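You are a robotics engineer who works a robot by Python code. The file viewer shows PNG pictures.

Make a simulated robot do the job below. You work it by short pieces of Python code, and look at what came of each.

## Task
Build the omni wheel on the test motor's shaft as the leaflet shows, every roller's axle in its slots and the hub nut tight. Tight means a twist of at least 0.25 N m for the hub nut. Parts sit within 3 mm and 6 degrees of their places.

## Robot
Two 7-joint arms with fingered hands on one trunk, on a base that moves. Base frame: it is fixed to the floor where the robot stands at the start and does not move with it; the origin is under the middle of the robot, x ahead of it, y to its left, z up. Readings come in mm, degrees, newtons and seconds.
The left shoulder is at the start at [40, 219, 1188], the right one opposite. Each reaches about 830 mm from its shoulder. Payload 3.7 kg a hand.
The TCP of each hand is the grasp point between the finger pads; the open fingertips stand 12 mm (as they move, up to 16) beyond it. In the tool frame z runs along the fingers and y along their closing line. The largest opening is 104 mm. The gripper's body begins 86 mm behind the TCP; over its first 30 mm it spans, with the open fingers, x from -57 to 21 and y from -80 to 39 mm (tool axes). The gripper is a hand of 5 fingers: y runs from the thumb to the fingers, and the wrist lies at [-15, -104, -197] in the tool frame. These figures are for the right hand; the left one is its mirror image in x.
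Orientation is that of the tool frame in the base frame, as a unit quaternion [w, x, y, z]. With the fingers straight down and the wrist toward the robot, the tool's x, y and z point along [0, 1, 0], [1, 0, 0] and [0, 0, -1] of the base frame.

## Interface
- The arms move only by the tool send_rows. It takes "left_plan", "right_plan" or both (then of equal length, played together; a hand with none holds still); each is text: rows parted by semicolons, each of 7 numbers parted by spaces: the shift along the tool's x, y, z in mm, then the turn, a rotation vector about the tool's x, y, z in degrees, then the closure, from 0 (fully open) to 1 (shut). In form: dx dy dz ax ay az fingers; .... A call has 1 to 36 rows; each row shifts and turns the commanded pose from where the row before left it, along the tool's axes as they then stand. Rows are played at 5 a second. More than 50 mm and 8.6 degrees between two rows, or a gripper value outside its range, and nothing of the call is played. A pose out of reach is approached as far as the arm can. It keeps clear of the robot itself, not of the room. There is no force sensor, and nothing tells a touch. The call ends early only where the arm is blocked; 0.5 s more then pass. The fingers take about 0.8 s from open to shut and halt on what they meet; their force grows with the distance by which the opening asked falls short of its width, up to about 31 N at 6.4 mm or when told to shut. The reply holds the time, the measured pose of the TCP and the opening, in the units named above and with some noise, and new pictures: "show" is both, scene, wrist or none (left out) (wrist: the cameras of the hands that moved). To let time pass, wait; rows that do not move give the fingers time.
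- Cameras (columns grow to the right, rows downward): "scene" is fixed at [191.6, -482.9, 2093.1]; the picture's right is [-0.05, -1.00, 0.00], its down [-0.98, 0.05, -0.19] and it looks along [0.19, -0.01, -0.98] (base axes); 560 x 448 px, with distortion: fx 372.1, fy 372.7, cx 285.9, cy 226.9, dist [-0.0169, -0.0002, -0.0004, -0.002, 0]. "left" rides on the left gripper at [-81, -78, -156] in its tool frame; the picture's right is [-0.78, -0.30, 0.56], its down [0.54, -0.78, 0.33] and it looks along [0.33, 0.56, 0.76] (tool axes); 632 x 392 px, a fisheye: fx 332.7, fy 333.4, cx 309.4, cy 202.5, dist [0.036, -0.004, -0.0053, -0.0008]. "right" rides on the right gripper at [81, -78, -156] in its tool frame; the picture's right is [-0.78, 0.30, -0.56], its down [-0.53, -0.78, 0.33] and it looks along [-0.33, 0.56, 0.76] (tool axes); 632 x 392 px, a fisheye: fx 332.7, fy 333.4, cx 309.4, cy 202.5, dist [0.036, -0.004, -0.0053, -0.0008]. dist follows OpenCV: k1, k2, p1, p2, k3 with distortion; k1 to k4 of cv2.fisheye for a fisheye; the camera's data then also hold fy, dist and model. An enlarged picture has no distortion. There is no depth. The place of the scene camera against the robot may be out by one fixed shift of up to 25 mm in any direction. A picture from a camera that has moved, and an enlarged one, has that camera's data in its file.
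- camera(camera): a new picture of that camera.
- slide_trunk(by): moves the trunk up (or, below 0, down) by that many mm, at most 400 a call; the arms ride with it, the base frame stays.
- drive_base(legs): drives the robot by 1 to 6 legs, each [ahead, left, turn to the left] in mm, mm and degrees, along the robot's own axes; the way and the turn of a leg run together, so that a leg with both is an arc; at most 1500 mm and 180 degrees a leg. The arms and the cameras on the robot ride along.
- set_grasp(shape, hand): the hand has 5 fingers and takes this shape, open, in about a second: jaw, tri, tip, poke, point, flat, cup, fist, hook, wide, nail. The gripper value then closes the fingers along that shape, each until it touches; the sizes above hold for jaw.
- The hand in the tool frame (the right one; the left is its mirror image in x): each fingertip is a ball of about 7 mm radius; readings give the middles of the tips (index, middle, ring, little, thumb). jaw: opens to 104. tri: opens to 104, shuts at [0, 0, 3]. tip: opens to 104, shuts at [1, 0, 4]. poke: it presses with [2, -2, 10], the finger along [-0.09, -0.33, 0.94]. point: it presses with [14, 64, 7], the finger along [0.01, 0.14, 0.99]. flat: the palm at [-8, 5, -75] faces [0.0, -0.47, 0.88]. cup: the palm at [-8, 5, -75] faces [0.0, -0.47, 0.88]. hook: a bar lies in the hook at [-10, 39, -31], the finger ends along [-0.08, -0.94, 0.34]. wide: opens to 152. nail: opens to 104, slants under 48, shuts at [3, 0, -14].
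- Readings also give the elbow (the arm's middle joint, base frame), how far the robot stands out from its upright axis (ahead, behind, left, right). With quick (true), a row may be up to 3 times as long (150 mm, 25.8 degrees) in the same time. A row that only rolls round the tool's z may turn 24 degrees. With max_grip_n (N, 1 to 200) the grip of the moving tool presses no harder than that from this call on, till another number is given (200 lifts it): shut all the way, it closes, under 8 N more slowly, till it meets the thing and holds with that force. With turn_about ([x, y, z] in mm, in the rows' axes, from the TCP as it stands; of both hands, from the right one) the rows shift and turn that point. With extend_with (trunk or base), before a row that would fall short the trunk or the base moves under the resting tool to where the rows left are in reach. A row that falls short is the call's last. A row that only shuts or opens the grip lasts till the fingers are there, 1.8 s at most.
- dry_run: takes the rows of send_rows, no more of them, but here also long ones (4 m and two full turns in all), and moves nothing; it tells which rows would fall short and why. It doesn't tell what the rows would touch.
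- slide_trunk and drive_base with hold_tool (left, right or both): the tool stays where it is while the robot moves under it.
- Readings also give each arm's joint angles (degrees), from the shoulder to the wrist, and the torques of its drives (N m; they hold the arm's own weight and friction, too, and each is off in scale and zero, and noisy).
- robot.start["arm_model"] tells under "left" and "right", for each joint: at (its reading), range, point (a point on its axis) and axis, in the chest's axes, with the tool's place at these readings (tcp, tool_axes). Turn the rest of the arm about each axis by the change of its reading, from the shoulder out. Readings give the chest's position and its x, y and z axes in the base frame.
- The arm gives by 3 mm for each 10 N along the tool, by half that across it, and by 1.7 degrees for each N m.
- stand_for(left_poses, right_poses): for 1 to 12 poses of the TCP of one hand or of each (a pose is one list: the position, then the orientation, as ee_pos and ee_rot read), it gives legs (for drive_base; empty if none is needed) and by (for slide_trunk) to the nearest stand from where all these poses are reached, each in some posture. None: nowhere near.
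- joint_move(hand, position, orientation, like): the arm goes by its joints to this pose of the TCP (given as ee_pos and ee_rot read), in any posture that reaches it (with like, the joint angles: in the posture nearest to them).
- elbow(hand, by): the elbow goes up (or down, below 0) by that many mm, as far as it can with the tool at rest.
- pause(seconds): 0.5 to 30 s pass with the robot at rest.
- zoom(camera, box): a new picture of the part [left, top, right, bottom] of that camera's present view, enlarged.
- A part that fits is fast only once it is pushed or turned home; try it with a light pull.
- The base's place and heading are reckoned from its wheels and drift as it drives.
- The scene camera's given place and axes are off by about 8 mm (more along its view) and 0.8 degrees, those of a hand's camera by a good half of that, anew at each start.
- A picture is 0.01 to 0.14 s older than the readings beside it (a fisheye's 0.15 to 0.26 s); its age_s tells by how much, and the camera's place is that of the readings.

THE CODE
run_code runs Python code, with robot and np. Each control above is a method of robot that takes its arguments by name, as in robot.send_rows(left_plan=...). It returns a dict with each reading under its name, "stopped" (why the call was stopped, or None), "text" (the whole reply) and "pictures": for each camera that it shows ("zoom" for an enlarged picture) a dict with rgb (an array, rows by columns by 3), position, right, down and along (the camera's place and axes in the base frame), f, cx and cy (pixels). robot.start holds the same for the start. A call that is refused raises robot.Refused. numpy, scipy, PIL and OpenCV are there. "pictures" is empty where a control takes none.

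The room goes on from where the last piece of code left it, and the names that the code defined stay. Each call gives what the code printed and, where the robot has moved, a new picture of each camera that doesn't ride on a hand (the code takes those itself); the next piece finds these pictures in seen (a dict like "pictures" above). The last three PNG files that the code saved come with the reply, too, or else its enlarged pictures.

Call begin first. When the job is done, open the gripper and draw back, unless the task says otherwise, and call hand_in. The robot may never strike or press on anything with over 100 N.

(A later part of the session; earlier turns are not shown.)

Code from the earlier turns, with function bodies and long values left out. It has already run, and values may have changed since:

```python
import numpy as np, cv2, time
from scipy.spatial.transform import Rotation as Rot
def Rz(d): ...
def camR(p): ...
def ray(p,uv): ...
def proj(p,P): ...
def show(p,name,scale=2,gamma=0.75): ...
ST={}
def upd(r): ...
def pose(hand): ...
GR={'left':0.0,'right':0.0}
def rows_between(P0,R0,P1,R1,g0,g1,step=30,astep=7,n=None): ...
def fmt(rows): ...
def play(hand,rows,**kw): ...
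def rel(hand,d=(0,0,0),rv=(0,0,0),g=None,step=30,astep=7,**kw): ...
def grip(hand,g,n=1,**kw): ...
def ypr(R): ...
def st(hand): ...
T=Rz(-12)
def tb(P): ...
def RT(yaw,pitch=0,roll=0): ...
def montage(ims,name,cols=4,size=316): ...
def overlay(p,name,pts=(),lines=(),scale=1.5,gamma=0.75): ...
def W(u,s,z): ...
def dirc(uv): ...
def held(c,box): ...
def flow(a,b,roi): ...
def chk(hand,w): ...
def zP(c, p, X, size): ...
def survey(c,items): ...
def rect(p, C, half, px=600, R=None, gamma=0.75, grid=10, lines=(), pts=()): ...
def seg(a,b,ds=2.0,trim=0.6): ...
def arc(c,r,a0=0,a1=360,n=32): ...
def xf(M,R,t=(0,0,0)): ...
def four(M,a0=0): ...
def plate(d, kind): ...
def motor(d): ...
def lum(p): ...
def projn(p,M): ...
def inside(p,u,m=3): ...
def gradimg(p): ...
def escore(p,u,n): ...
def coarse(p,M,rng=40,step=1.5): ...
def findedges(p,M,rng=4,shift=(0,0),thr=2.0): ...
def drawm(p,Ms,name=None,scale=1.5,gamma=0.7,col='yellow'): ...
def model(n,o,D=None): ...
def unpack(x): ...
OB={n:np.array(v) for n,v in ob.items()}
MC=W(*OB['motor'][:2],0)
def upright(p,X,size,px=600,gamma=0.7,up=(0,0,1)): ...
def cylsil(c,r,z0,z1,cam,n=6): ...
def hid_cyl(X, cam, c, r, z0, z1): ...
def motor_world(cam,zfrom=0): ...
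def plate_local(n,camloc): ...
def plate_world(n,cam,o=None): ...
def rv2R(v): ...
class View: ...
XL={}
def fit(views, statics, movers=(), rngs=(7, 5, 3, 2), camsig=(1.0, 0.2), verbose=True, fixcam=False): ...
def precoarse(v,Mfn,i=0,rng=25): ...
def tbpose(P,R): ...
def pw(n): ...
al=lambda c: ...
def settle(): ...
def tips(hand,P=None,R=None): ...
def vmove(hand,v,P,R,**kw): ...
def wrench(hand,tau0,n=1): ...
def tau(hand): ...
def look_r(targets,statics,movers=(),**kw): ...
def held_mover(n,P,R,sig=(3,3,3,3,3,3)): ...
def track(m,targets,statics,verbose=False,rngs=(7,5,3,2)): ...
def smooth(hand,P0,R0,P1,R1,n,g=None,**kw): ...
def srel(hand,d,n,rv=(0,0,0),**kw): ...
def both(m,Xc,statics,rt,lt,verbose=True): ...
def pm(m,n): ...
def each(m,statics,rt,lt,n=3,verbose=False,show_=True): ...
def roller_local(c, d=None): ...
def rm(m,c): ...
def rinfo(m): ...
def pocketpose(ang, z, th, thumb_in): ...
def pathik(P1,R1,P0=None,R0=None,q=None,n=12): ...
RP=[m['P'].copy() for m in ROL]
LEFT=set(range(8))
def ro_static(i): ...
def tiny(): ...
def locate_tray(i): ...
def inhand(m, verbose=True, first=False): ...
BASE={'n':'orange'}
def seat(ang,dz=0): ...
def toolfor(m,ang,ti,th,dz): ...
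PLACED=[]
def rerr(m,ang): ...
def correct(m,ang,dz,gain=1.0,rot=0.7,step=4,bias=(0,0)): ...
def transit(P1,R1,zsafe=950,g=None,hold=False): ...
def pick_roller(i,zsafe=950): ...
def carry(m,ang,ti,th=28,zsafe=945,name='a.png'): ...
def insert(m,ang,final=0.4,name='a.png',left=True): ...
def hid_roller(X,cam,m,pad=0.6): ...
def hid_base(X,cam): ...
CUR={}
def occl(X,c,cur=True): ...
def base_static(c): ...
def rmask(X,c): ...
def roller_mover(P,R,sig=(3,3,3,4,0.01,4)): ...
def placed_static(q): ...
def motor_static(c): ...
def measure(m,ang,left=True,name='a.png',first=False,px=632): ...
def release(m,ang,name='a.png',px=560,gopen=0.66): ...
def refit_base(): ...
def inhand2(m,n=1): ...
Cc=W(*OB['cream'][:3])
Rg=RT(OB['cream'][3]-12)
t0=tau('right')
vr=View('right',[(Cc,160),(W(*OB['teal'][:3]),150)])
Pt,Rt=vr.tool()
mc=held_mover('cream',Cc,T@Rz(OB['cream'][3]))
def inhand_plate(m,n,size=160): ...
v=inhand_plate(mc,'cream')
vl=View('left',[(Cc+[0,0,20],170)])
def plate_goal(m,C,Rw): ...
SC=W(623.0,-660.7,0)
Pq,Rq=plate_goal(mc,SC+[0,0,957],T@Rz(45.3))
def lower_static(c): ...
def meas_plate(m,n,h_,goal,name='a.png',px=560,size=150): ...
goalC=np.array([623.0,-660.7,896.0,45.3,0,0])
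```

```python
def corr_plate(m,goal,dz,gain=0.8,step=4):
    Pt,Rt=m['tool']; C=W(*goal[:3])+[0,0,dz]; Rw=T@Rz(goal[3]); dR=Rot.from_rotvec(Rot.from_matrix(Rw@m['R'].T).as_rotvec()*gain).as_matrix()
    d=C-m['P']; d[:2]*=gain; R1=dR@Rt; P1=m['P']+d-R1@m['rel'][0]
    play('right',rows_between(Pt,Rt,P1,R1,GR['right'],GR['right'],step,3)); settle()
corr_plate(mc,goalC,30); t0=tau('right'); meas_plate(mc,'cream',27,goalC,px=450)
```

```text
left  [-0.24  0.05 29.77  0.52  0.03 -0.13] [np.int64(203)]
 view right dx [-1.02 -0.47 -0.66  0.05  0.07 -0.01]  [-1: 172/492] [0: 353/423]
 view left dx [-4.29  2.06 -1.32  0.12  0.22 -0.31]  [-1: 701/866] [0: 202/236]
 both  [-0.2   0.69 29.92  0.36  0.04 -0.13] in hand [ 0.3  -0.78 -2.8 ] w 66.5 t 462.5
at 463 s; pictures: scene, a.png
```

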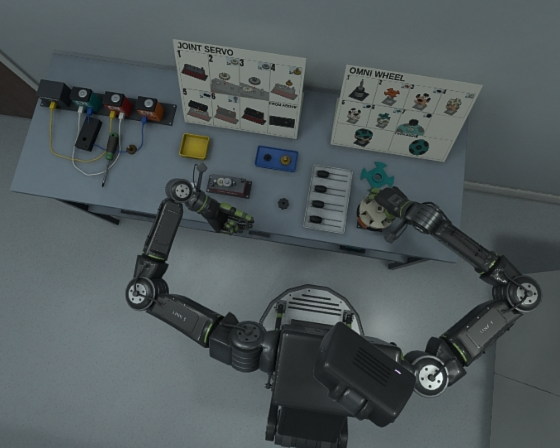

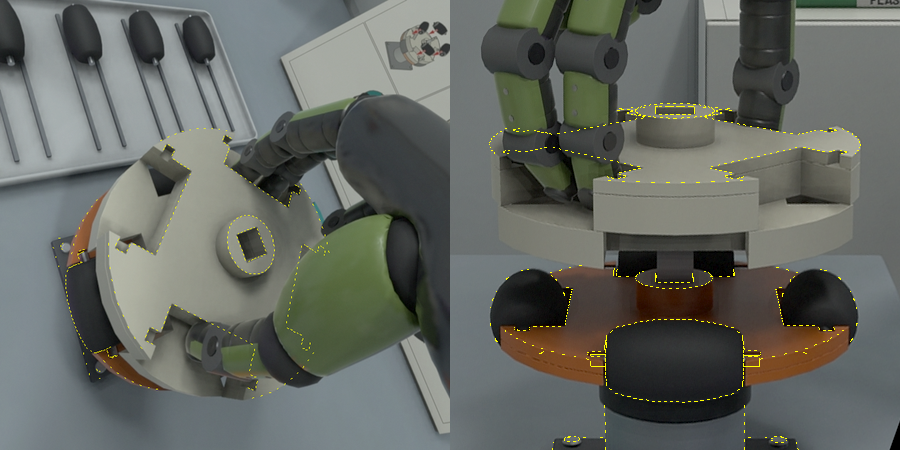

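```python
rel('right',T@[0.15,-0.3,0])
for d in [4,4,5,5]:
    rel('right',[0,0,-d],step=2.5); settle(); F=wrench('right',t0); print(tb(pose('right')[0]),F)
    if F[2]>4: break
goalC[3]=45.45
meas_plate(mc,'cream',27,goalC,px=560)
```

```text
[ 623.72 -661.27  919.3 ] [0.05 0.   0.35]
[ 622.63 -660.99  916.  ] [ 0.28 -0.58 -0.28]
[ 623.26 -662.49  912.  ] [-0.43 -1.84  1.68]
[ 623.83 -662.27  906.  ] [ 0.47  0.28 -0.25]
 left  [-0.36 -0.3  12.24  0.11  0.06 -0.48] [np.int64(243)]
 view right dx [-1.22 -0.98  0.62 -0.    0.05 -0.2 ]  [-1: 157/486] [0: 365/455]
 view left dx [-3.74  1.62 -2.09  0.11  0.13 -0.24]  [-1: 438/615] [0: 241/304]
 both  [-0.33 -0.03 12.34  0.13  0.02 -0.48] in hand [ 0.28 -1.02 -2.78] w 66.6 t 467.5
at 468 s; pictures: scene, a.png
```

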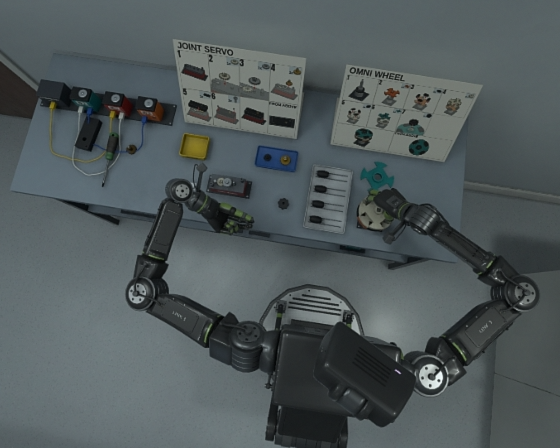

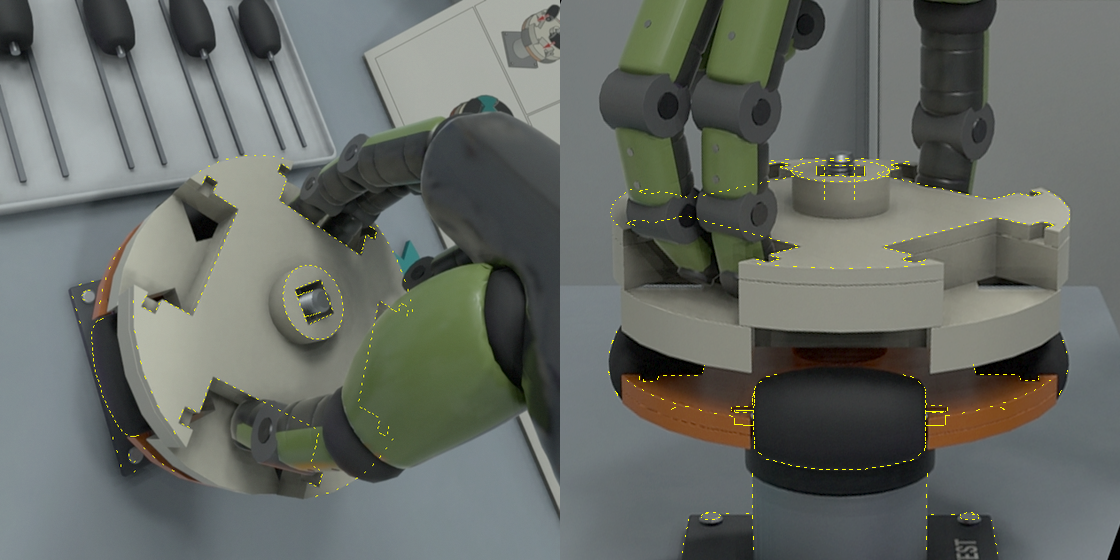

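```python
rel('right',T@[0.3,0.2,0])
for d in [3,3,3,2,1.5,1.5,1]:
    rel('right',[0,0,-d],step=2); settle(); F=wrench('right',t0); print(tb(pose('right')[0]),F)
    if F[2]>5.5: break
meas_plate(mc,'cream',27,goalC,name=None)
vl=View('left',[(MC+[0,0,885],150)]); show(upright(vl.pic(0),MC+[0,0,885],140,900),'a.png',1)
```

```text
[ 624.75 -662.28  902.9 ] [ 0.07 -1.48  0.15]
[ 623.74 -661.88  900.6 ] [-0.5  -2.37  2.09]
[ 624.23 -661.78  897.4 ] [-0.21  0.31  0.48]
[ 623.88 -661.55  894.7 ] [-0.13 -1.69  1.33]
[ 623.8  -661.66  894.2 ] [-1.19 -0.56  5.43]
[ 623.03 -660.91  893.7 ] [-1.63 -2.52  8.91]
 left  [ 0.34 -0.25  0.51 -0.46  0.01 -0.05] [np.int64(302)]
 view right dx [-0.21 -0.6   0.75  0.01  0.08 -0.13]  [-1: 168/486] [0: 365/477]
 view left dx [-1.54  0.36 -3.89  0.02 -0.15 -0.15]  [-1: 302/429] [0: 302/385]
 both  [ 0.31  0.21  0.59 -0.18 -0.05 -0.1 ] in hand [-0.09 -1.19 -3.47] w 66.8 t 474.6
at 475 s; pictures: scene, a.png
```

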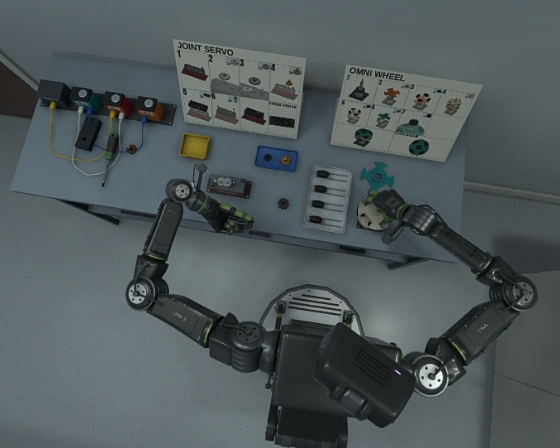

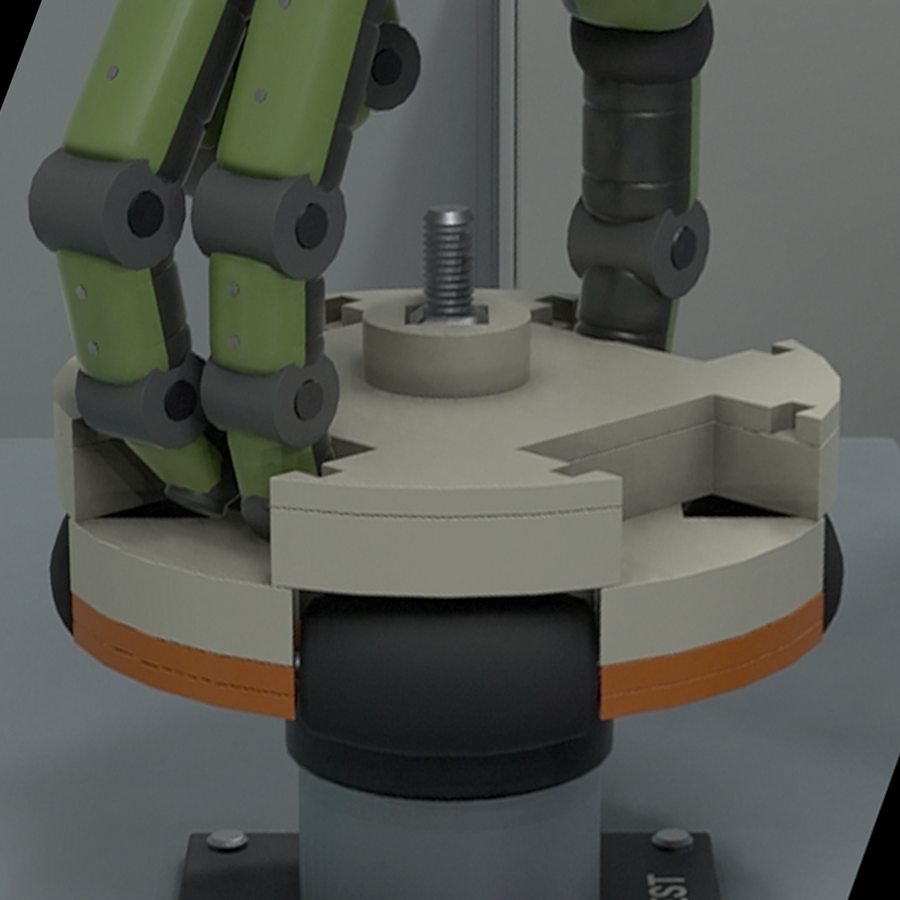

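```python
rel('right',[0,0,2.5]); play('right',[[0]*6+[g] for g in (0.37,0.32,0.28,0.24,0.2)]); settle()
srel('right',[0,0,70],7); settle()
transit(W(680,-740,1000),RT(-5,10,0),zsafe=965,g=0.68)
OB0={k_:np.array(v) for k_,v in OB.items()}
OB['cream']=np.array([623.2,-660.6,896.4,45.2]); BASE['n']='cream'; PLACED=[]
def motor_static(c):
    M=motor_world(c); X=M[:,:3]; z=OB[BASE['n']][2]
    return M[~(hid_cyl(X,c,MC,62.5,853,z+11)|((X[:,2]>858)&(X[:,2]<z+12)))]
o=W(*OB['cream'][:3]); vr=View('right',[(o,150),(W(*OB['teal'][:3]),150),(MC+[0,0,810],170)]); vl=View('left',[(o,150),(MC+[0,0,820],150),(W(*OB['teal'][:3]),150)])
m=held_mover('cream',o,T@Rz(45.2)); fit([vl],[motor_static,pw('teal')],camsig=(2,.3)); precoarse(vr,base_static,0,15)
fit([vr,vl],[motor_static,pw('teal')],[m],camsig=(2,.3)); print(tbpose(m['P'],m['R'])); XL['left']=vl.x.copy()
OB['cream']=tbpose(m['P'],m['R'])[:4]
montage([drawm(vr.pic(0),[base_static(vr.pos())],None,1),drawm(upright(vl.pic(0),o,140,560),[base_static(vl.pos())],None,1)],'a.png',2,500)
```

```text
view left dx [-4.18  2.85 -5.    0.21  0.02 -0.18]  [-1: 346/423]
 view right dx [-0.29 -1.35 -0.4   0.08  0.01 -0.05]  [-1: 369/369] [0: 517/517]
 view left dx [-4.29  2.79 -5.07  0.22  0.02 -0.16]  [-1: 352/423] [0: 436/456]
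[ 623.21 -660.6   896.73   45.27   -0.01    0.04]
at 483 s; pictures: scene, a.png
```

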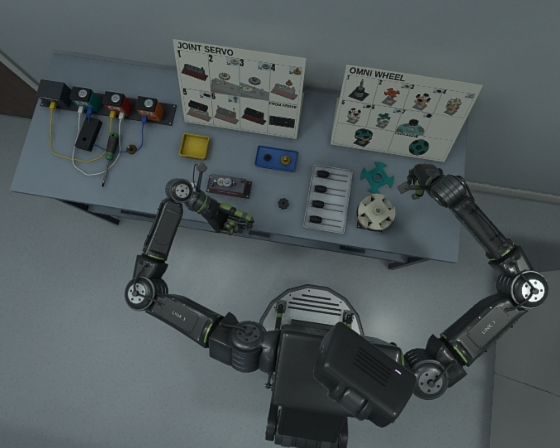

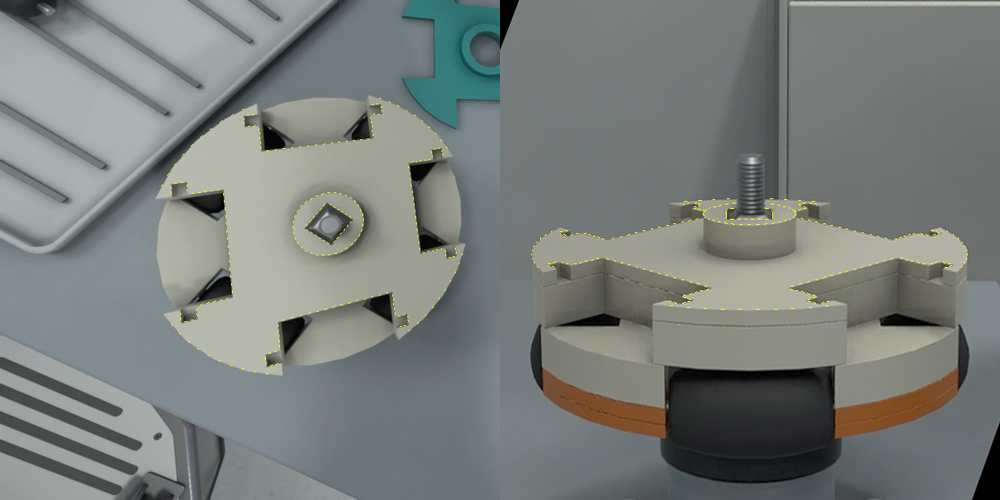

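```python
def pick_roller(i,zsafe=965):
    row=i//2; C=RP[i]; R=RT(-12); g=0.705 if row in(0,3) else 0.68; du={0:0.7,3:-0.3}.get(row,0.2)
    G=C+T@[du,0.2,3.9]
    transit(C+T@[-2,-2,33],R,zsafe,g=g)
    v=locate_tray(i); Pt,Rt=v.tool(); print('hover',tb(Pt)-tb(C),ypr(Rt),'dx',v.x-v.x0,ST['right_width'])
    vmove('right',v,G+[0,0,13],R,step=7); settle(); t0=tau('right')
    v=locate_tray(i); Pt,Rt=v.tool(); print('mid',tb(Pt)-tb(G))
    vmove('right',v,G,R,step=4); settle()
    for a in range(2):
        v=locate_tray(i); Pt,Rt=v.tool(); e=tb(Pt)-tb(G); print('down',e,ypr(Rt),'F',wrench('right',t0))
        if np.abs(e).max()<0.7 or a==1: break
        rel('right',-0.8*T@e); settle()
    grip('right',0.76,n=2,max_grip_n=6); grip('right',1.0,n=4); settle(); LEFT.discard(i)
    m=roller_mover(C,T); m['rel']=(Rt.T@(C-Pt)*[1,0,1],Rt.T@T)
    rel('right',[0,0,8],step=4); settle(); chk('right',18)
    v=inhand2(m)
    if m['inl'][0]<35 or abs(m['rel'][0][2]-4)>1.3: drawm(v.pic(0),[rm(m,v.pos())],'a.png',1); print('CHECK the hold'); m['bad']=True
    return m
mr=pick_roller(3)
if not mr.get('bad'): vr=carry(mr,270,True,th=25,zsafe=965)
```

```text
hover [ 0.21 -0.33 32.18] [-12.29   0.13  -0.24] dx [-1.81 -0.99 -0.63 -0.06 -0.08  0.15] 33.4
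mid [ 0.07  0.26 13.92]
down [-0.11  0.22 -1.41] [-11.9    0.4    0.13] F [ 0.25  0.77 -0.82]
down [ 0.23 -0.15 -0.01] [-11.88   0.39   0.12] F [-0.21 -0.02  0.57]
t 499.0 w 25.0 in hand [-0.11 -0.45  3.41] axis [0.79 1.22] inl [np.int64(57)]
right P [ 500.8 -817.7  911.8] ypr [-57.18  24.81  -0.04] w 25.0 q [93, 33, -92, 86, 80, -92, 100] t 506.6
t 506.6 w 25.0 rad,ax,z,yaw,tilt [ 1.02  2.72 14.23  0.18 -0.65] 127 | both [ 1.    2.96 14.87  0.26 -0.27] [120, 72]
at 507 s; pictures: scene, a.png
```

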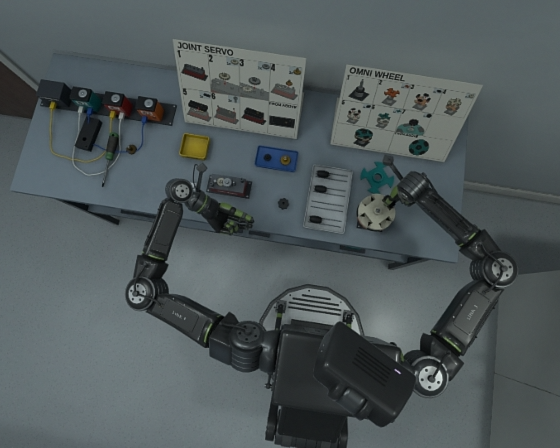

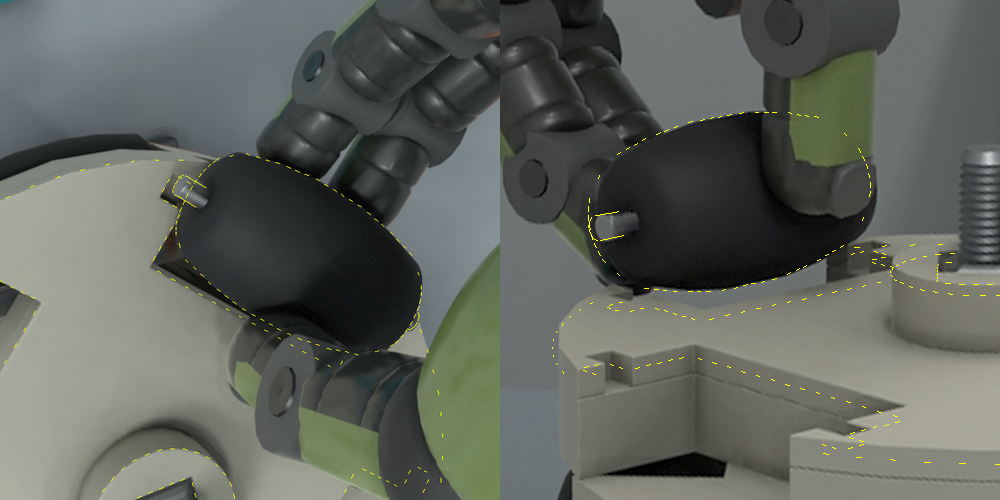

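```python
def inl_static(v,S):
    n=0;N=0
    for i in range(len(v.pics)):
        p=v.pic(i)
        for s in S:
            M=s(p['position'])
            if len(M)==0: continue
            M=M[inside(p,proj(p,M[:,:3]),12)]
            if len(M)==0: continue
            U,Nn,ok=findedges(p,M,2); e=((proj(p,M[:,:3])-U)*Nn).sum(1); n+=(ok&(np.abs(e)<1)).sum(); N+=len(M)
    return n/max(N,1)
def locate(v,S,ic=1,camsig=(2,.3),main=None):
    xs=v.x.copy(); fit([v],S,verbose=False,camsig=camsig,rngs=(5,3,2)); a=inl_static(v,S); xa=v.x.copy()
    v.x=xs.copy(); precoarse(v,main or S[0],ic,21); fit([v],S,verbose=False,camsig=camsig,rngs=(4,3,2)); b=inl_static(v,S)
    if a>b: v.x=xa
    if v.c=='left': XL['left']=v.x.copy()
    return max(a,b)
def measure(m,ang,left=True,name='a.png',first=False,px=632):
    C,Rp=seat(ang); o=W(*OB[BASE['n']][:3]); P,R=pose('right'); Xr=P+R@m['rel'][0]
    m['P']=Xr; m['R']=R@m['rel'][1]; m['mask']=rmask; CUR['m']=m
    vr=View('right',[((Xr+C)/2,80),(o,160)]); S=[base_static,motor_static]
    precoarse(vr,base_static,1,15); fit([vr],S,verbose=False,camsig=(1.5,.12),rngs=(7,5)); Pt,Rt=vr.tool()
    m['P']=Pt+Rt@m['rel'][0]; m['R']=Rt@m['rel'][1]
    qa=locate(vr,S,camsig=(1.5,.12)); Pt,Rt=vr.tool()
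    m['P']=Pt+Rt@m['rel'][0]; m['R']=Rt@m['rel'][1]
    fit([vr],[],[m],verbose=False,fixcam=True,rngs=(12,8,5,3,2) if first else (10,7,5,3,2)); s='t %s w %s q %.2f rad,ax,z,yaw,tilt %s %d'%(ST['time_s'],ST['right_width'],qa,rerr(m,ang),m['inl'][0])
    ims=[]
    if left:
        vl=View('left',[((Xr+C)/2,90),(o,150)]); qb=locate(vl,S)
        m2=dict(m); fit([vr,vl],[],[m2],verbose=False,fixcam=True,rngs=(5,4,3,2)); s+=' | q %.2f both %s %s'%(qb,rerr(m2,ang),[int(a) for a in m2['inl']])
        if m2['inl'][0]>0.8*m['inl'][0] and qb>0.5: m.update(m2)
        M=rm(m,vl.pos()); ims=[drawm(upright(vl.pic(0),(Xr+C)/2,75,px),[M[rmask(M[:,:3],vl.pos())],base_static(vl.pos())],None,1)]
    print(s); m['rel']=(Rt.T@(m['P']-Pt),Rt.T@m['R']); m['tool']=(Pt,Rt); M=rm(m,vr.pos())
    if name: montage([drawm(vr.pic(0),[M[rmask(M[:,:3],vr.pos())],base_static(vr.pos())],None,1)]+ims,name,1+len(ims),px)
    CUR['m']=None
    return vr
def release(m,ang,name='a.png',px=560,gopen=0.66):
    play('right',[[0]*6+[g] for g in (0.8,0.76,0.72,0.69,gopen)]); settle()
    play('right',[[0,0,-d,0,0,0,gopen] for d in (2,4,7,10,10)]); rel('right',[0,0,15],step=8); settle()
    C,Rp=seat(ang); o=W(*OB[BASE['n']][:3]); q=roller_mover(C,Rp); q['mask']=rmask; CUR['m']=q
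    vr=View('right',[(C,80),(o,160)]); vl=View('left',[(C,90),(o,150)])
    S=[base_static,motor_static]; qa=locate(vr,S,camsig=(1.5,.15)); qb=locate(vl,S)
    fit([vr,vl],[],[q],verbose=False,fixcam=True,rngs=(7,4,3,2)); print('released: q %.2f %.2f rad,ax,z,yaw,tilt'%(qa,qb),rerr(q,ang),q['inl']); CUR['m']=None
    montage([show(vr.pic(0),None,1),show(upright(vl.pic(1),o,140,px),None,1)],name,2,px)
    return q
vr=measure(mr,270,px=500)
```

```text
t 506.6 w 25.0 q 0.79 rad,ax,z,yaw,tilt [ 1.02  2.76 14.33  0.16 -0.54] 131 | q 0.90 both [ 1.04  2.32 13.46 -0.28 -1.12] [124, 109]
at 507 s; pictures: a.png
```

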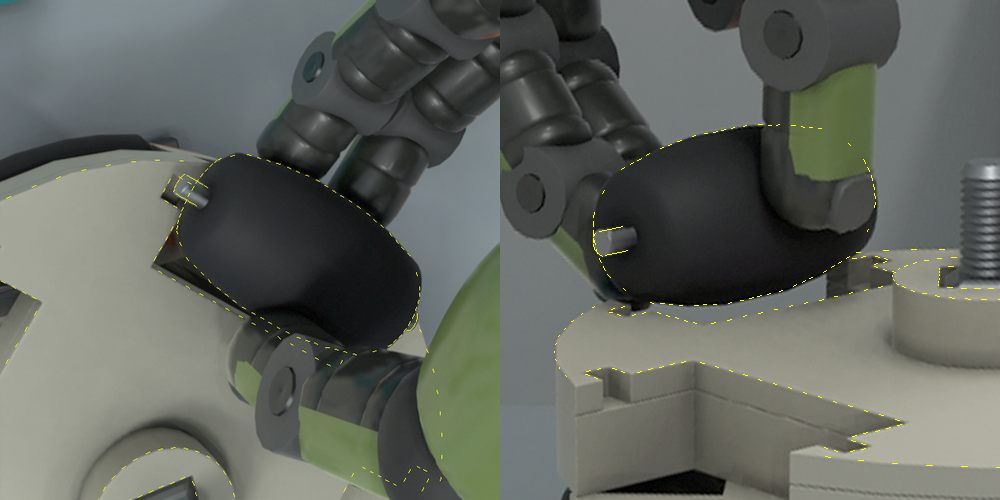

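```python
vr=insert(mr,270,final=1.3)
```

```text
t 507.7 w 25.0 q 0.83 rad,ax,z,yaw,tilt [-0.13  0.7  14.18  0.46 -0.41] 123 | q 0.89 both [-0.05  0.35 13.55 -0.01 -0.4 ] [125, 110]
t 508.9 w 25.0 q 0.80 rad,ax,z,yaw,tilt [-0.1   0.34  6.54  0.21  0.03] 113 | q 0.90 both [-0.07 -0.31  5.4   0.22 -0.28] [113, 60]
F [0.27 0.06 0.55]
t 510.4 w 25.0 q 0.78 rad,ax,z,yaw,tilt [ 0.34  0.48  2.13  0.28 -1.49] 104 | q 0.88 both [ 0.38 -0.08  1.33  0.18 -0.68] [97, 36]
at 510 s; pictures: scene, a.png
```

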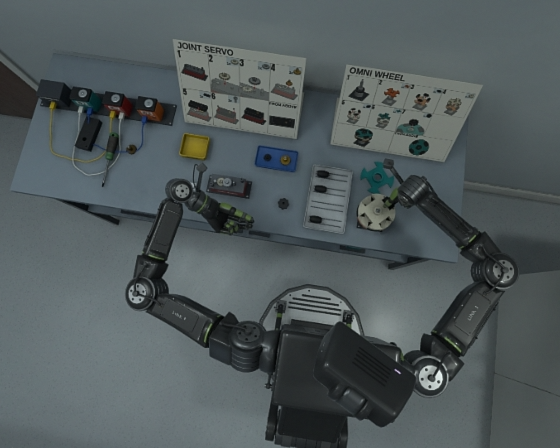

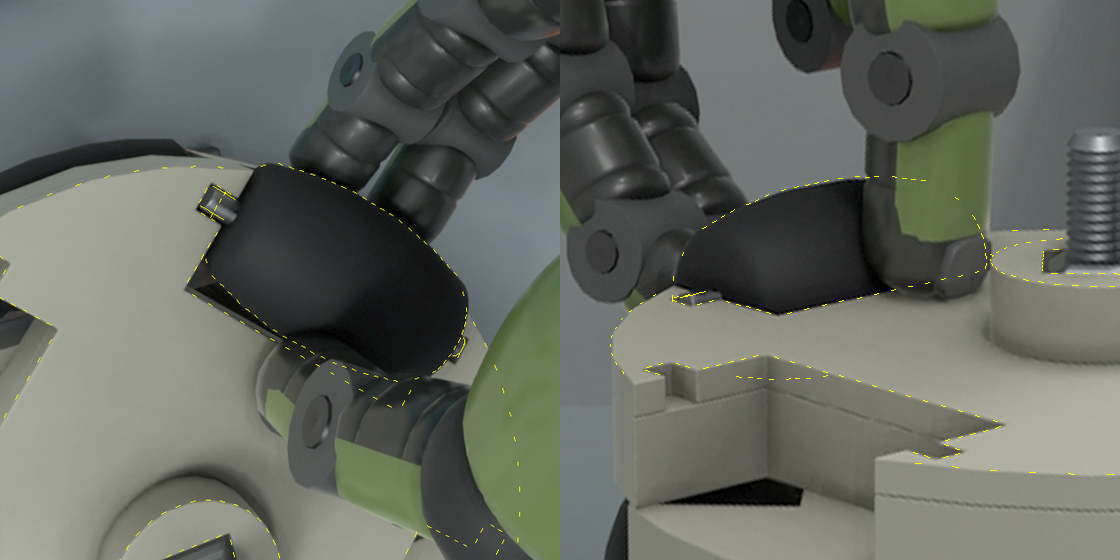

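```python
q=release(mr,270,name='b.png',px=450,gopen=0.67); PLACED.append(q)
e=rerr(q,270)
if abs(e[2])<0.8 and abs(e[0])<0.9 and abs(e[4])<2:
    mr=pick_roller(5)
    if not mr.get('bad'): vr=carry(mr,180,False,th=30,zsafe=965)
```

```text
released: q 0.91 0.89 rad,ax,z,yaw,tilt [ 0.22 -0.19  0.03  0.24 -0.61] [np.int64(110), np.int64(57)]
hover [-0.93  1.07 30.31] [-11.77  -0.16   0.17] dx [-2.23 -2.43  1.09  0.04 -0.12  0.07] 33.1
mid [ 0.16  0.73 13.47]
down [-0.24 -0.01  0.26] [-12.37  -0.02   0.16] F [-1.1  -0.62  1.25]
t 527.5 w 24.9 in hand [-0.05  0.85  3.46] axis [-1.16  0.49] inl [np.int64(57)]
right P [ 429.4 -805.5  912.1] ypr [ 33.16 -29.91  -0.02] w 24.6 q [82, 72, -101, 126, 31, -15, 50] t 536.0
t 536.0 w 24.6 q 0.69 rad,ax,z,yaw,tilt [-0.64 -0.32 15.95  0.67 -0.2 ] 126 | q 0.89 both [-0.62 -0.34 15.93  0.88 -0.3 ] [119, 100]
at 536 s; pictures: scene, b.png, a.png
```

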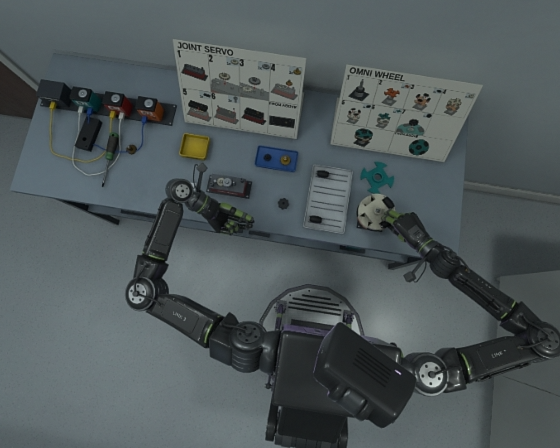

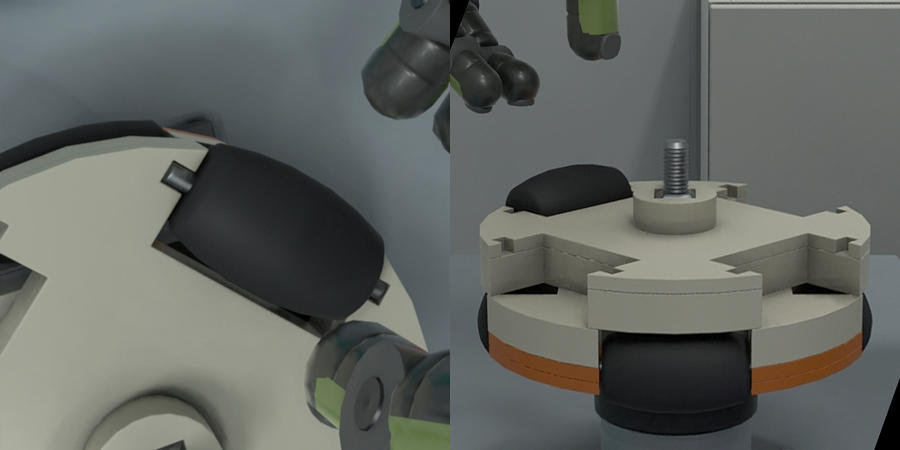

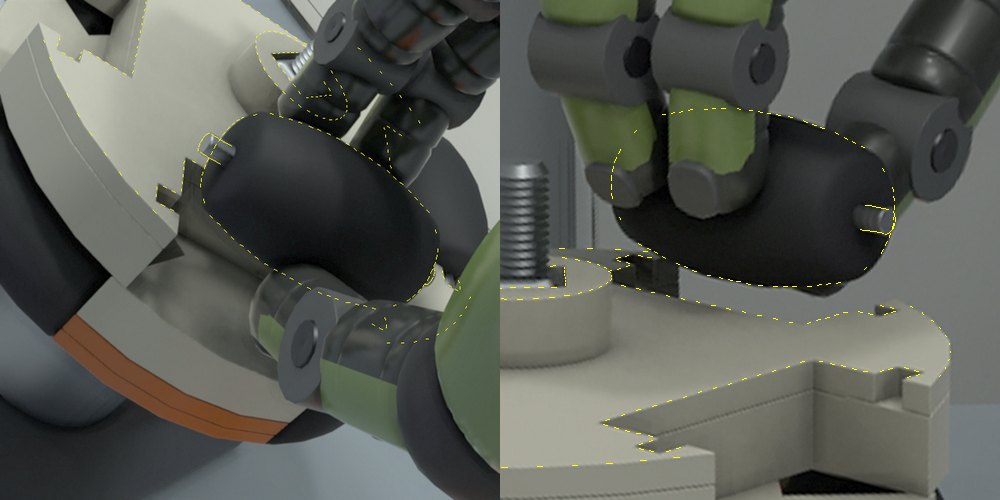

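```python
vr=insert(mr,180,final=1.6)
```

```text
t 537.1 w 22.5 q 0.68 rad,ax,z,yaw,tilt [-0.45 -0.28 12.99 -0.28  1.19] 114 | q 0.88 both [-0.38 -0.3  13.01  0.08  0.94] [112, 108]
t 538.3 w 22.5 q 0.67 rad,ax,z,yaw,tilt [-0.12 -0.11  5.4   0.5   0.03] 108 | q 0.89 both [-0.18 -0.1   5.38  0.1   0.56] [113, 63]
F [1.09 0.95 2.16]
t 539.7 w 20.3 q 0.66 rad,ax,z,yaw,tilt [ 0.78 -0.73  2.05  1.36 -0.86] 83 | q 0.88 both [ 0.51 -0.57  1.86  0.75 -0.48] [84, 32]
at 540 s; pictures: scene, a.png
```

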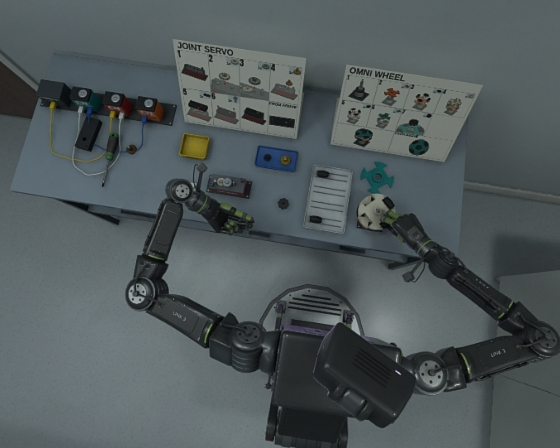

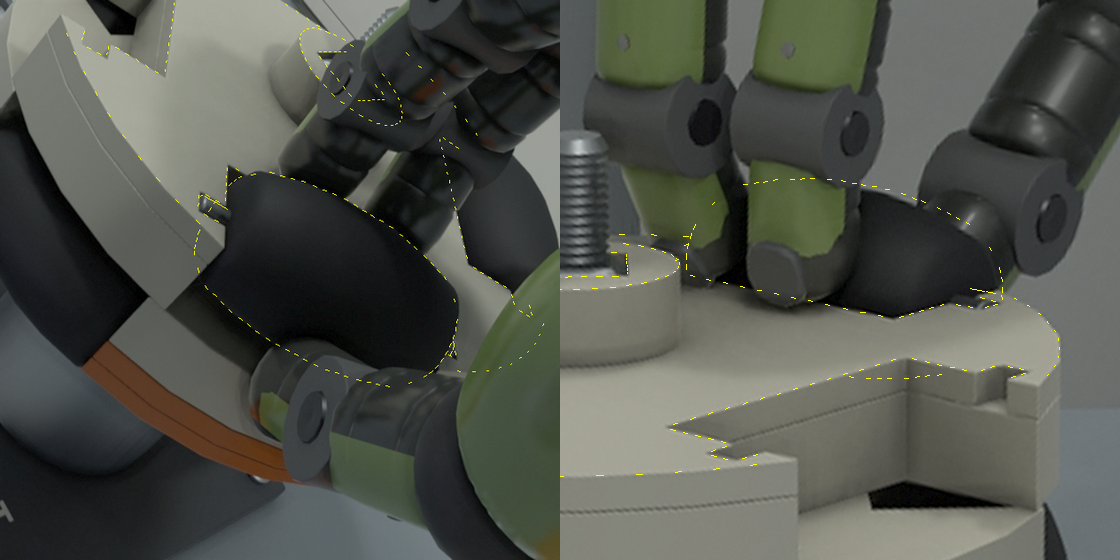

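```python
q=release(mr,180,name='b.png',px=450,gopen=0.67); PLACED.append(q)
e=rerr(q,180)
if abs(e[2])<0.8 and abs(e[0])<0.9 and abs(e[4])<2:
    mr=pick_roller(7)
    if not mr.get('bad'): vr=carry(mr,0,True,th=25,zsafe=965)
```

```text
released: q 0.85 0.91 rad,ax,z,yaw,tilt [ 0.53  0.04 -0.01 -1.14  0.4 ] [np.int64(93), np.int64(57)]
hover [-0.15  0.64 33.26] [-11.76   0.01  -0.13] dx [-2.63 -1.01  0.54  0.05 -0.14  0.06] 30.1
mid [-0.64  0.5  13.11]
down [0.29 0.12 0.21] [-11.69   0.33   0.1 ] F [-0.51  0.04  1.3 ]
t 559.2 w 21.9 in hand [-0.03 -0.5   3.66] axis [-0.36 -1.75] inl [np.int64(51)]
right P [ 516.1 -747.8  913.1] ypr [33.82 24.84 -0.04] w 22.3 q [86, 22, -81, 76, 83, -84, 9] t 566.2
t 566.2 w 22.3 q 0.83 rad,ax,z,yaw,tilt [ 2.3   0.3  13.37  1.5   0.69] 102 | q 0.84 both [ 2.19  0.68 14.14  1.29  1.24] [99, 85]
at 566 s; pictures: scene, b.png, a.png
```

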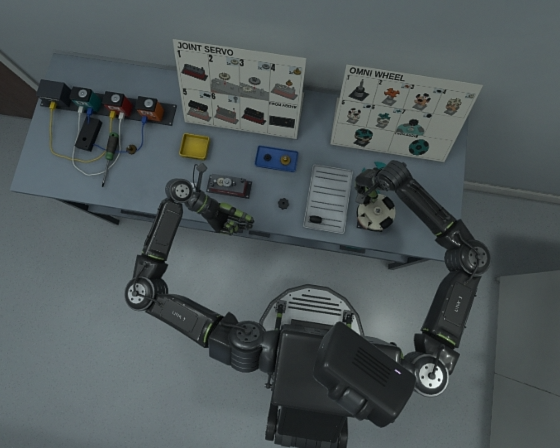

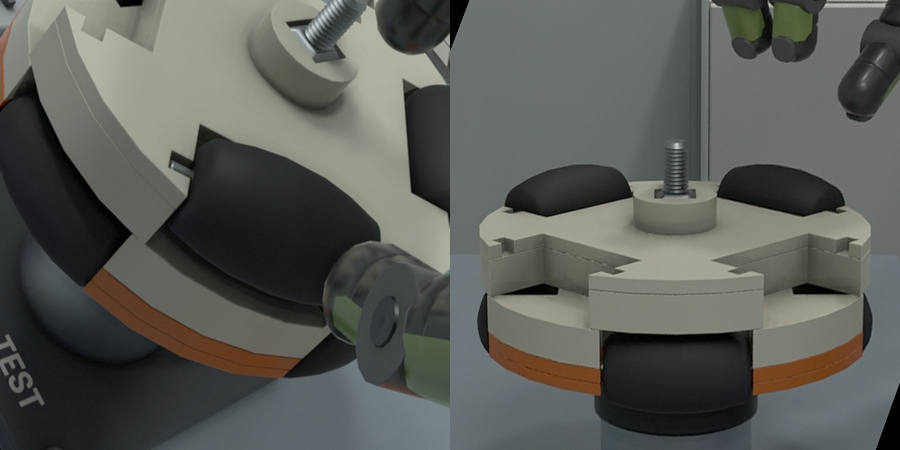

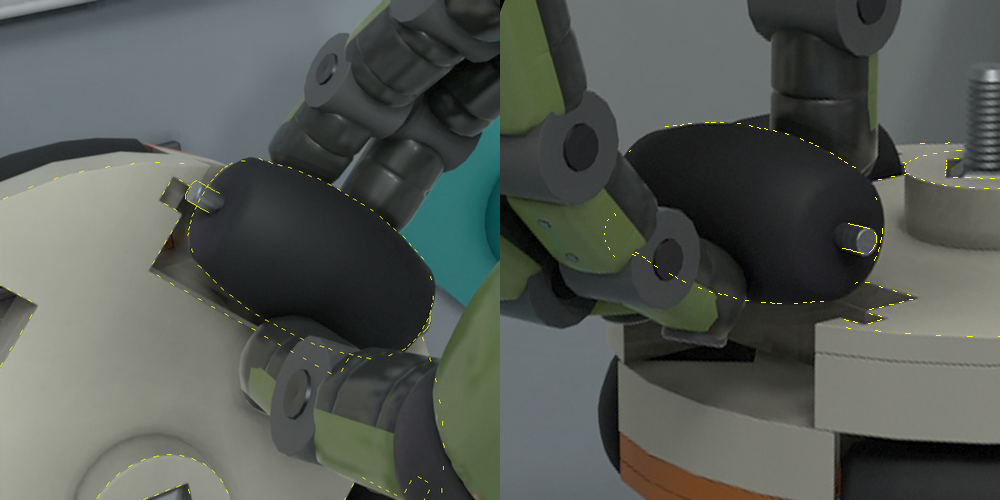

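```python
vr=insert(mr,0,final=1.3)
```

```text
t 567.2 w 22.3 q 0.81 rad,ax,z,yaw,tilt [ 0.21  0.3  13.56  0.18  1.18] 102 | q 0.80 both [ 0.26 -0.08 12.7   0.28  0.49] [103, 78]
t 568.5 w 22.3 q 0.81 rad,ax,z,yaw,tilt [ 0.    1.26  7.18 -0.18  2.09] 93 | q 0.80 both [-0.    1.13  6.99 -0.32  1.59] [94, 36]
t 569.8 w 22.3 q 0.81 rad,ax,z,yaw,tilt [ 0.02  0.78  5.34 -0.05 -3.17] 95 | q 0.78 both [ 0.11  0.11  4.5   0.17 -2.64] [98, 54]
F [ 0.21 -0.54  0.15]
t 571.1 w 23.4 q 0.80 rad,ax,z,yaw,tilt [-0.39  2.9   7.15  0.69  5.06] 93 | q 0.79 both [-0.39  2.86  7.03  0.67  4.93] [96, 27]
at 571 s; pictures: scene, a.png
```

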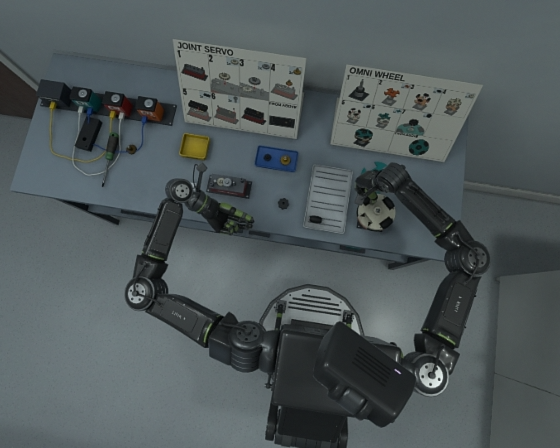

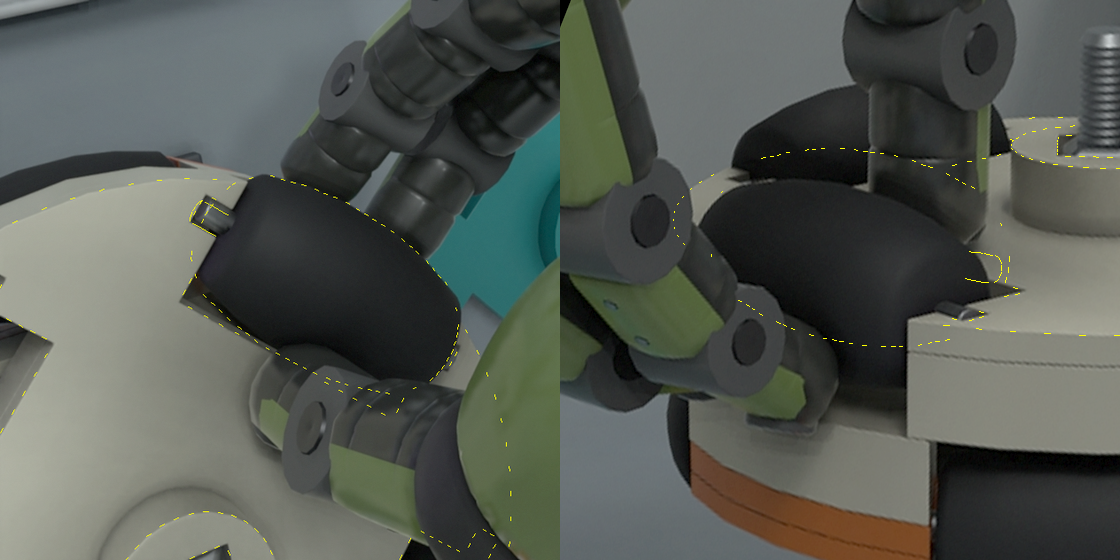

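```python
def refit_seat(m,ang,dz=1.3,name='a.png'):
    C,Rp=seat(ang,dz); o=W(*OB[BASE['n']][:3]); q=roller_mover(C,Rp); q['mask']=rmask; CUR['m']=q
    vr=View('right',[(C,80),(o,160)]); vl=View('left',[(C,90),(o,150)])
    S=[base_static,motor_static]; qa=locate(vr,S,camsig=(1.5,.15)); qb=locate(vl,S)
    fit([vr,vl],[],[q],verbose=False,fixcam=True,rngs=(7,4,3,2)); print('q %.2f %.2f rad,ax,z,yaw,tilt'%(qa,qb),rerr(q,ang),q['inl']); 
    M=rm(q,vl.pos()); M2=rm(q,vr.pos())
    montage([drawm(vr.pic(0),[M2[rmask(M2[:,:3],vr.pos())]],None,1),drawm(upright(vl.pic(0),C,75,560),[M[rmask(M[:,:3],vl.pos())]],None,1)],name,2,500); CUR['m']=None
    Pt,Rt=vr.tool(); m.update(P=q['P'],R=q['R'],rel=(Rt.T@(q['P']-Pt),Rt.T@q['R']),tool=(Pt,Rt))
refit_seat(mr,0)
```

```text
q 0.82 0.80 rad,ax,z,yaw,tilt [ 0.14 -0.09  1.65 -0.08 -0.21] [np.int64(77), np.int64(57)]
at 571 s; pictures: a.png
```

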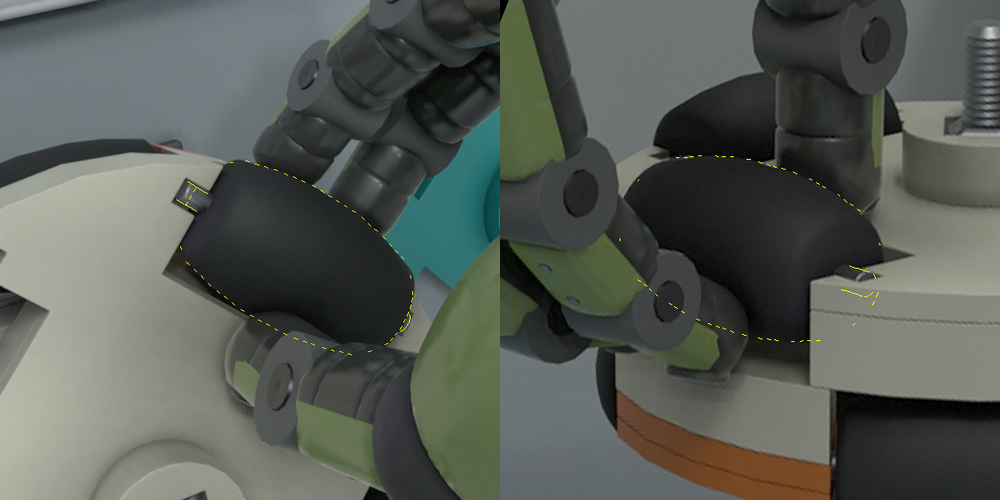

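```python
q=release(mr,0,name='b.png',px=450,gopen=0.67); PLACED.append(q)
e=rerr(q,0)
if abs(e[2])<0.8 and abs(e[0])<0.9 and abs(e[4])<2:
    mr=pick_roller(1)
    mm=dict(mr); mm['rel']=(mr['rel'][0],np.array([[0,1,0],[1,0,0],[0,0,-1.]]))
    Pq,Rq=toolfor(mm,90,True,25,16); print(tb(Pq),ypr(Rq))
    P0,R0=pose('right'); Pa=np.r_[P0[:2],965]; Pb=np.r_[Pq[:2],965]
    rows=rows_between(P0,R0,Pa,R0,1,1,50,8)+rows_between(Pa,R0,Pb,Rq,1,1,50,8)+rows_between(Pb,Rq,Pq,Rq,1,1,50,8)
    tx=robot.dry_run(right_plan=fmt(rows))['text']; print(tx)
    if not mr.get('bad') and tx.startswith('every'): vr=carry(mr,90,True,th=25,zsafe=965)
```

```text
released: q 0.89 0.88 rad,ax,z,yaw,tilt [-0.41 -0.35  0.13  0.29 -0.23] [np.int64(97), np.int64(68)]
hover [-1.52  1.26 29.78] [-11.6    0.08   0.34] dx [-1.51 -1.47  0.19  0.08 -0.08  0.02] 31.9
mid [-0.11 -0.23 13.63]
down [-0.17 -0.62 -1.13] [-12.12   0.12  -0.37] F [ 0.01  0.12 -0.32]
down [-0.35  0.28 -0.01] [-12.17   0.1   -0.34] F [ 0.33 -0.09  0.2 ]
t 589.0 w 22.2 in hand [-0.92 -0.06  5.26] axis [-0.47  0.59] inl [np.int64(53)]
[ 585.92 -624.96  915.08] [123.27  25.     0.  ]
every row is in reach
right fingertips at the last pose, as now bent (base frame): [[429.0, -726.0, 904.0], [443.0, -717.0, 904.0], [453.0, -700.0, 976.0], [462.0, -693.0, 981.0], [454.0, -748.0, 920.0]]
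right P [ 443.9 -734.9  916.2] ypr [123.05  25.1   -0.14] w 22.5 q [86, 25, -84, 91, 98, -90, -68] t 599.8
t 599.8 w 22.5 q 0.84 rad,ax,z,yaw,tilt [-0.96  1.29 16.58  2.13 -0.67] 112 | q 0.84 both [-0.97  1.24 16.51  1.31 -0.8 ] [124, 49]
at 600 s; pictures: scene, b.png, a.png
```

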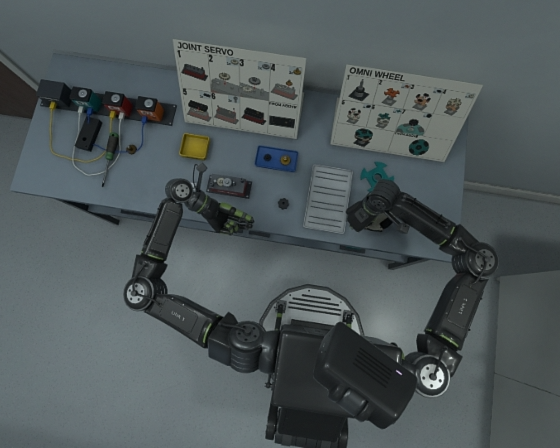

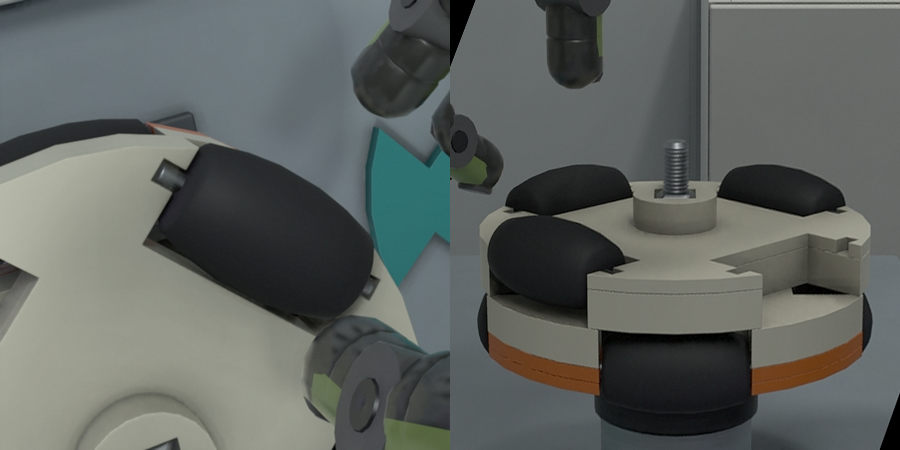

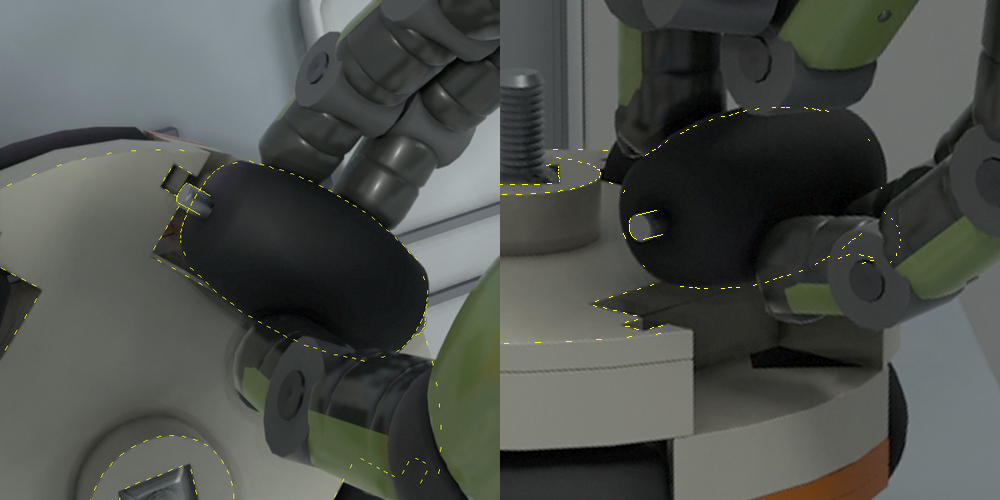

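```python
vr=insert(mr,90,final=1.2,name=None); refit_seat(mr,90)
```

```text
t 600.9 w 22.4 q 0.79 rad,ax,z,yaw,tilt [-0.09  1.07 13.39 -0.71  0.17] 120 | q 0.87 both [-0.12  0.95 13.3  -1.72  0.36] [107, 63]
t 601.8 w 22.0 q 0.85 rad,ax,z,yaw,tilt [-0.32  0.57 13.64  0.15 -0.46] 114 | q 0.81 both [-0.3   0.42 13.51 -0.6   0.52] [99, 62]
t 603.0 w 22.0 q 0.78 rad,ax,z,yaw,tilt [-0.19  0.95  7.25  0.6   2.8 ] 94 | q 0.86 both [-0.19  1.    7.36  0.63  2.94] [95, 32]
t 604.7 w 22.0 q 0.82 rad,ax,z,yaw,tilt [-0.31  0.82  4.87  0.05 -1.32] 91 | q 0.82 both [-0.32  1.08  5.32 -0.03 -0.99] [91, 39]
t 605.9 w 22.0 q 0.61 rad,ax,z,yaw,tilt [-0.34  1.21  6.16 -0.39  1.15] 73 | q 0.73 both [-0.42  1.19  6.29 -0.63  0.99] [72, 33]
t 606.8 w 22.0 q 0.58 rad,ax,z,yaw,tilt [-0.29  2.07  8.66 -1.1   3.76] 75 | q 0.70 both [-0.28  1.81  8.05 -1.15  2.26] [75, 37]
F [-0.21 -1.81  6.96]
t 608.3 w 22.0 q 0.46 rad,ax,z,yaw,tilt [ 0.16 -0.67  4.59 -1.97  5.58] 58 | q 0.65 both [ 0.2  -0.48  4.75 -1.89  5.1 ] [64, 43]
q 0.46 0.63 rad,ax,z,yaw,tilt [-0.   -0.92  1.1  -0.48  1.4 ] [np.int64(61), np.int64(36)]
at 608 s; pictures: scene, a.png
```

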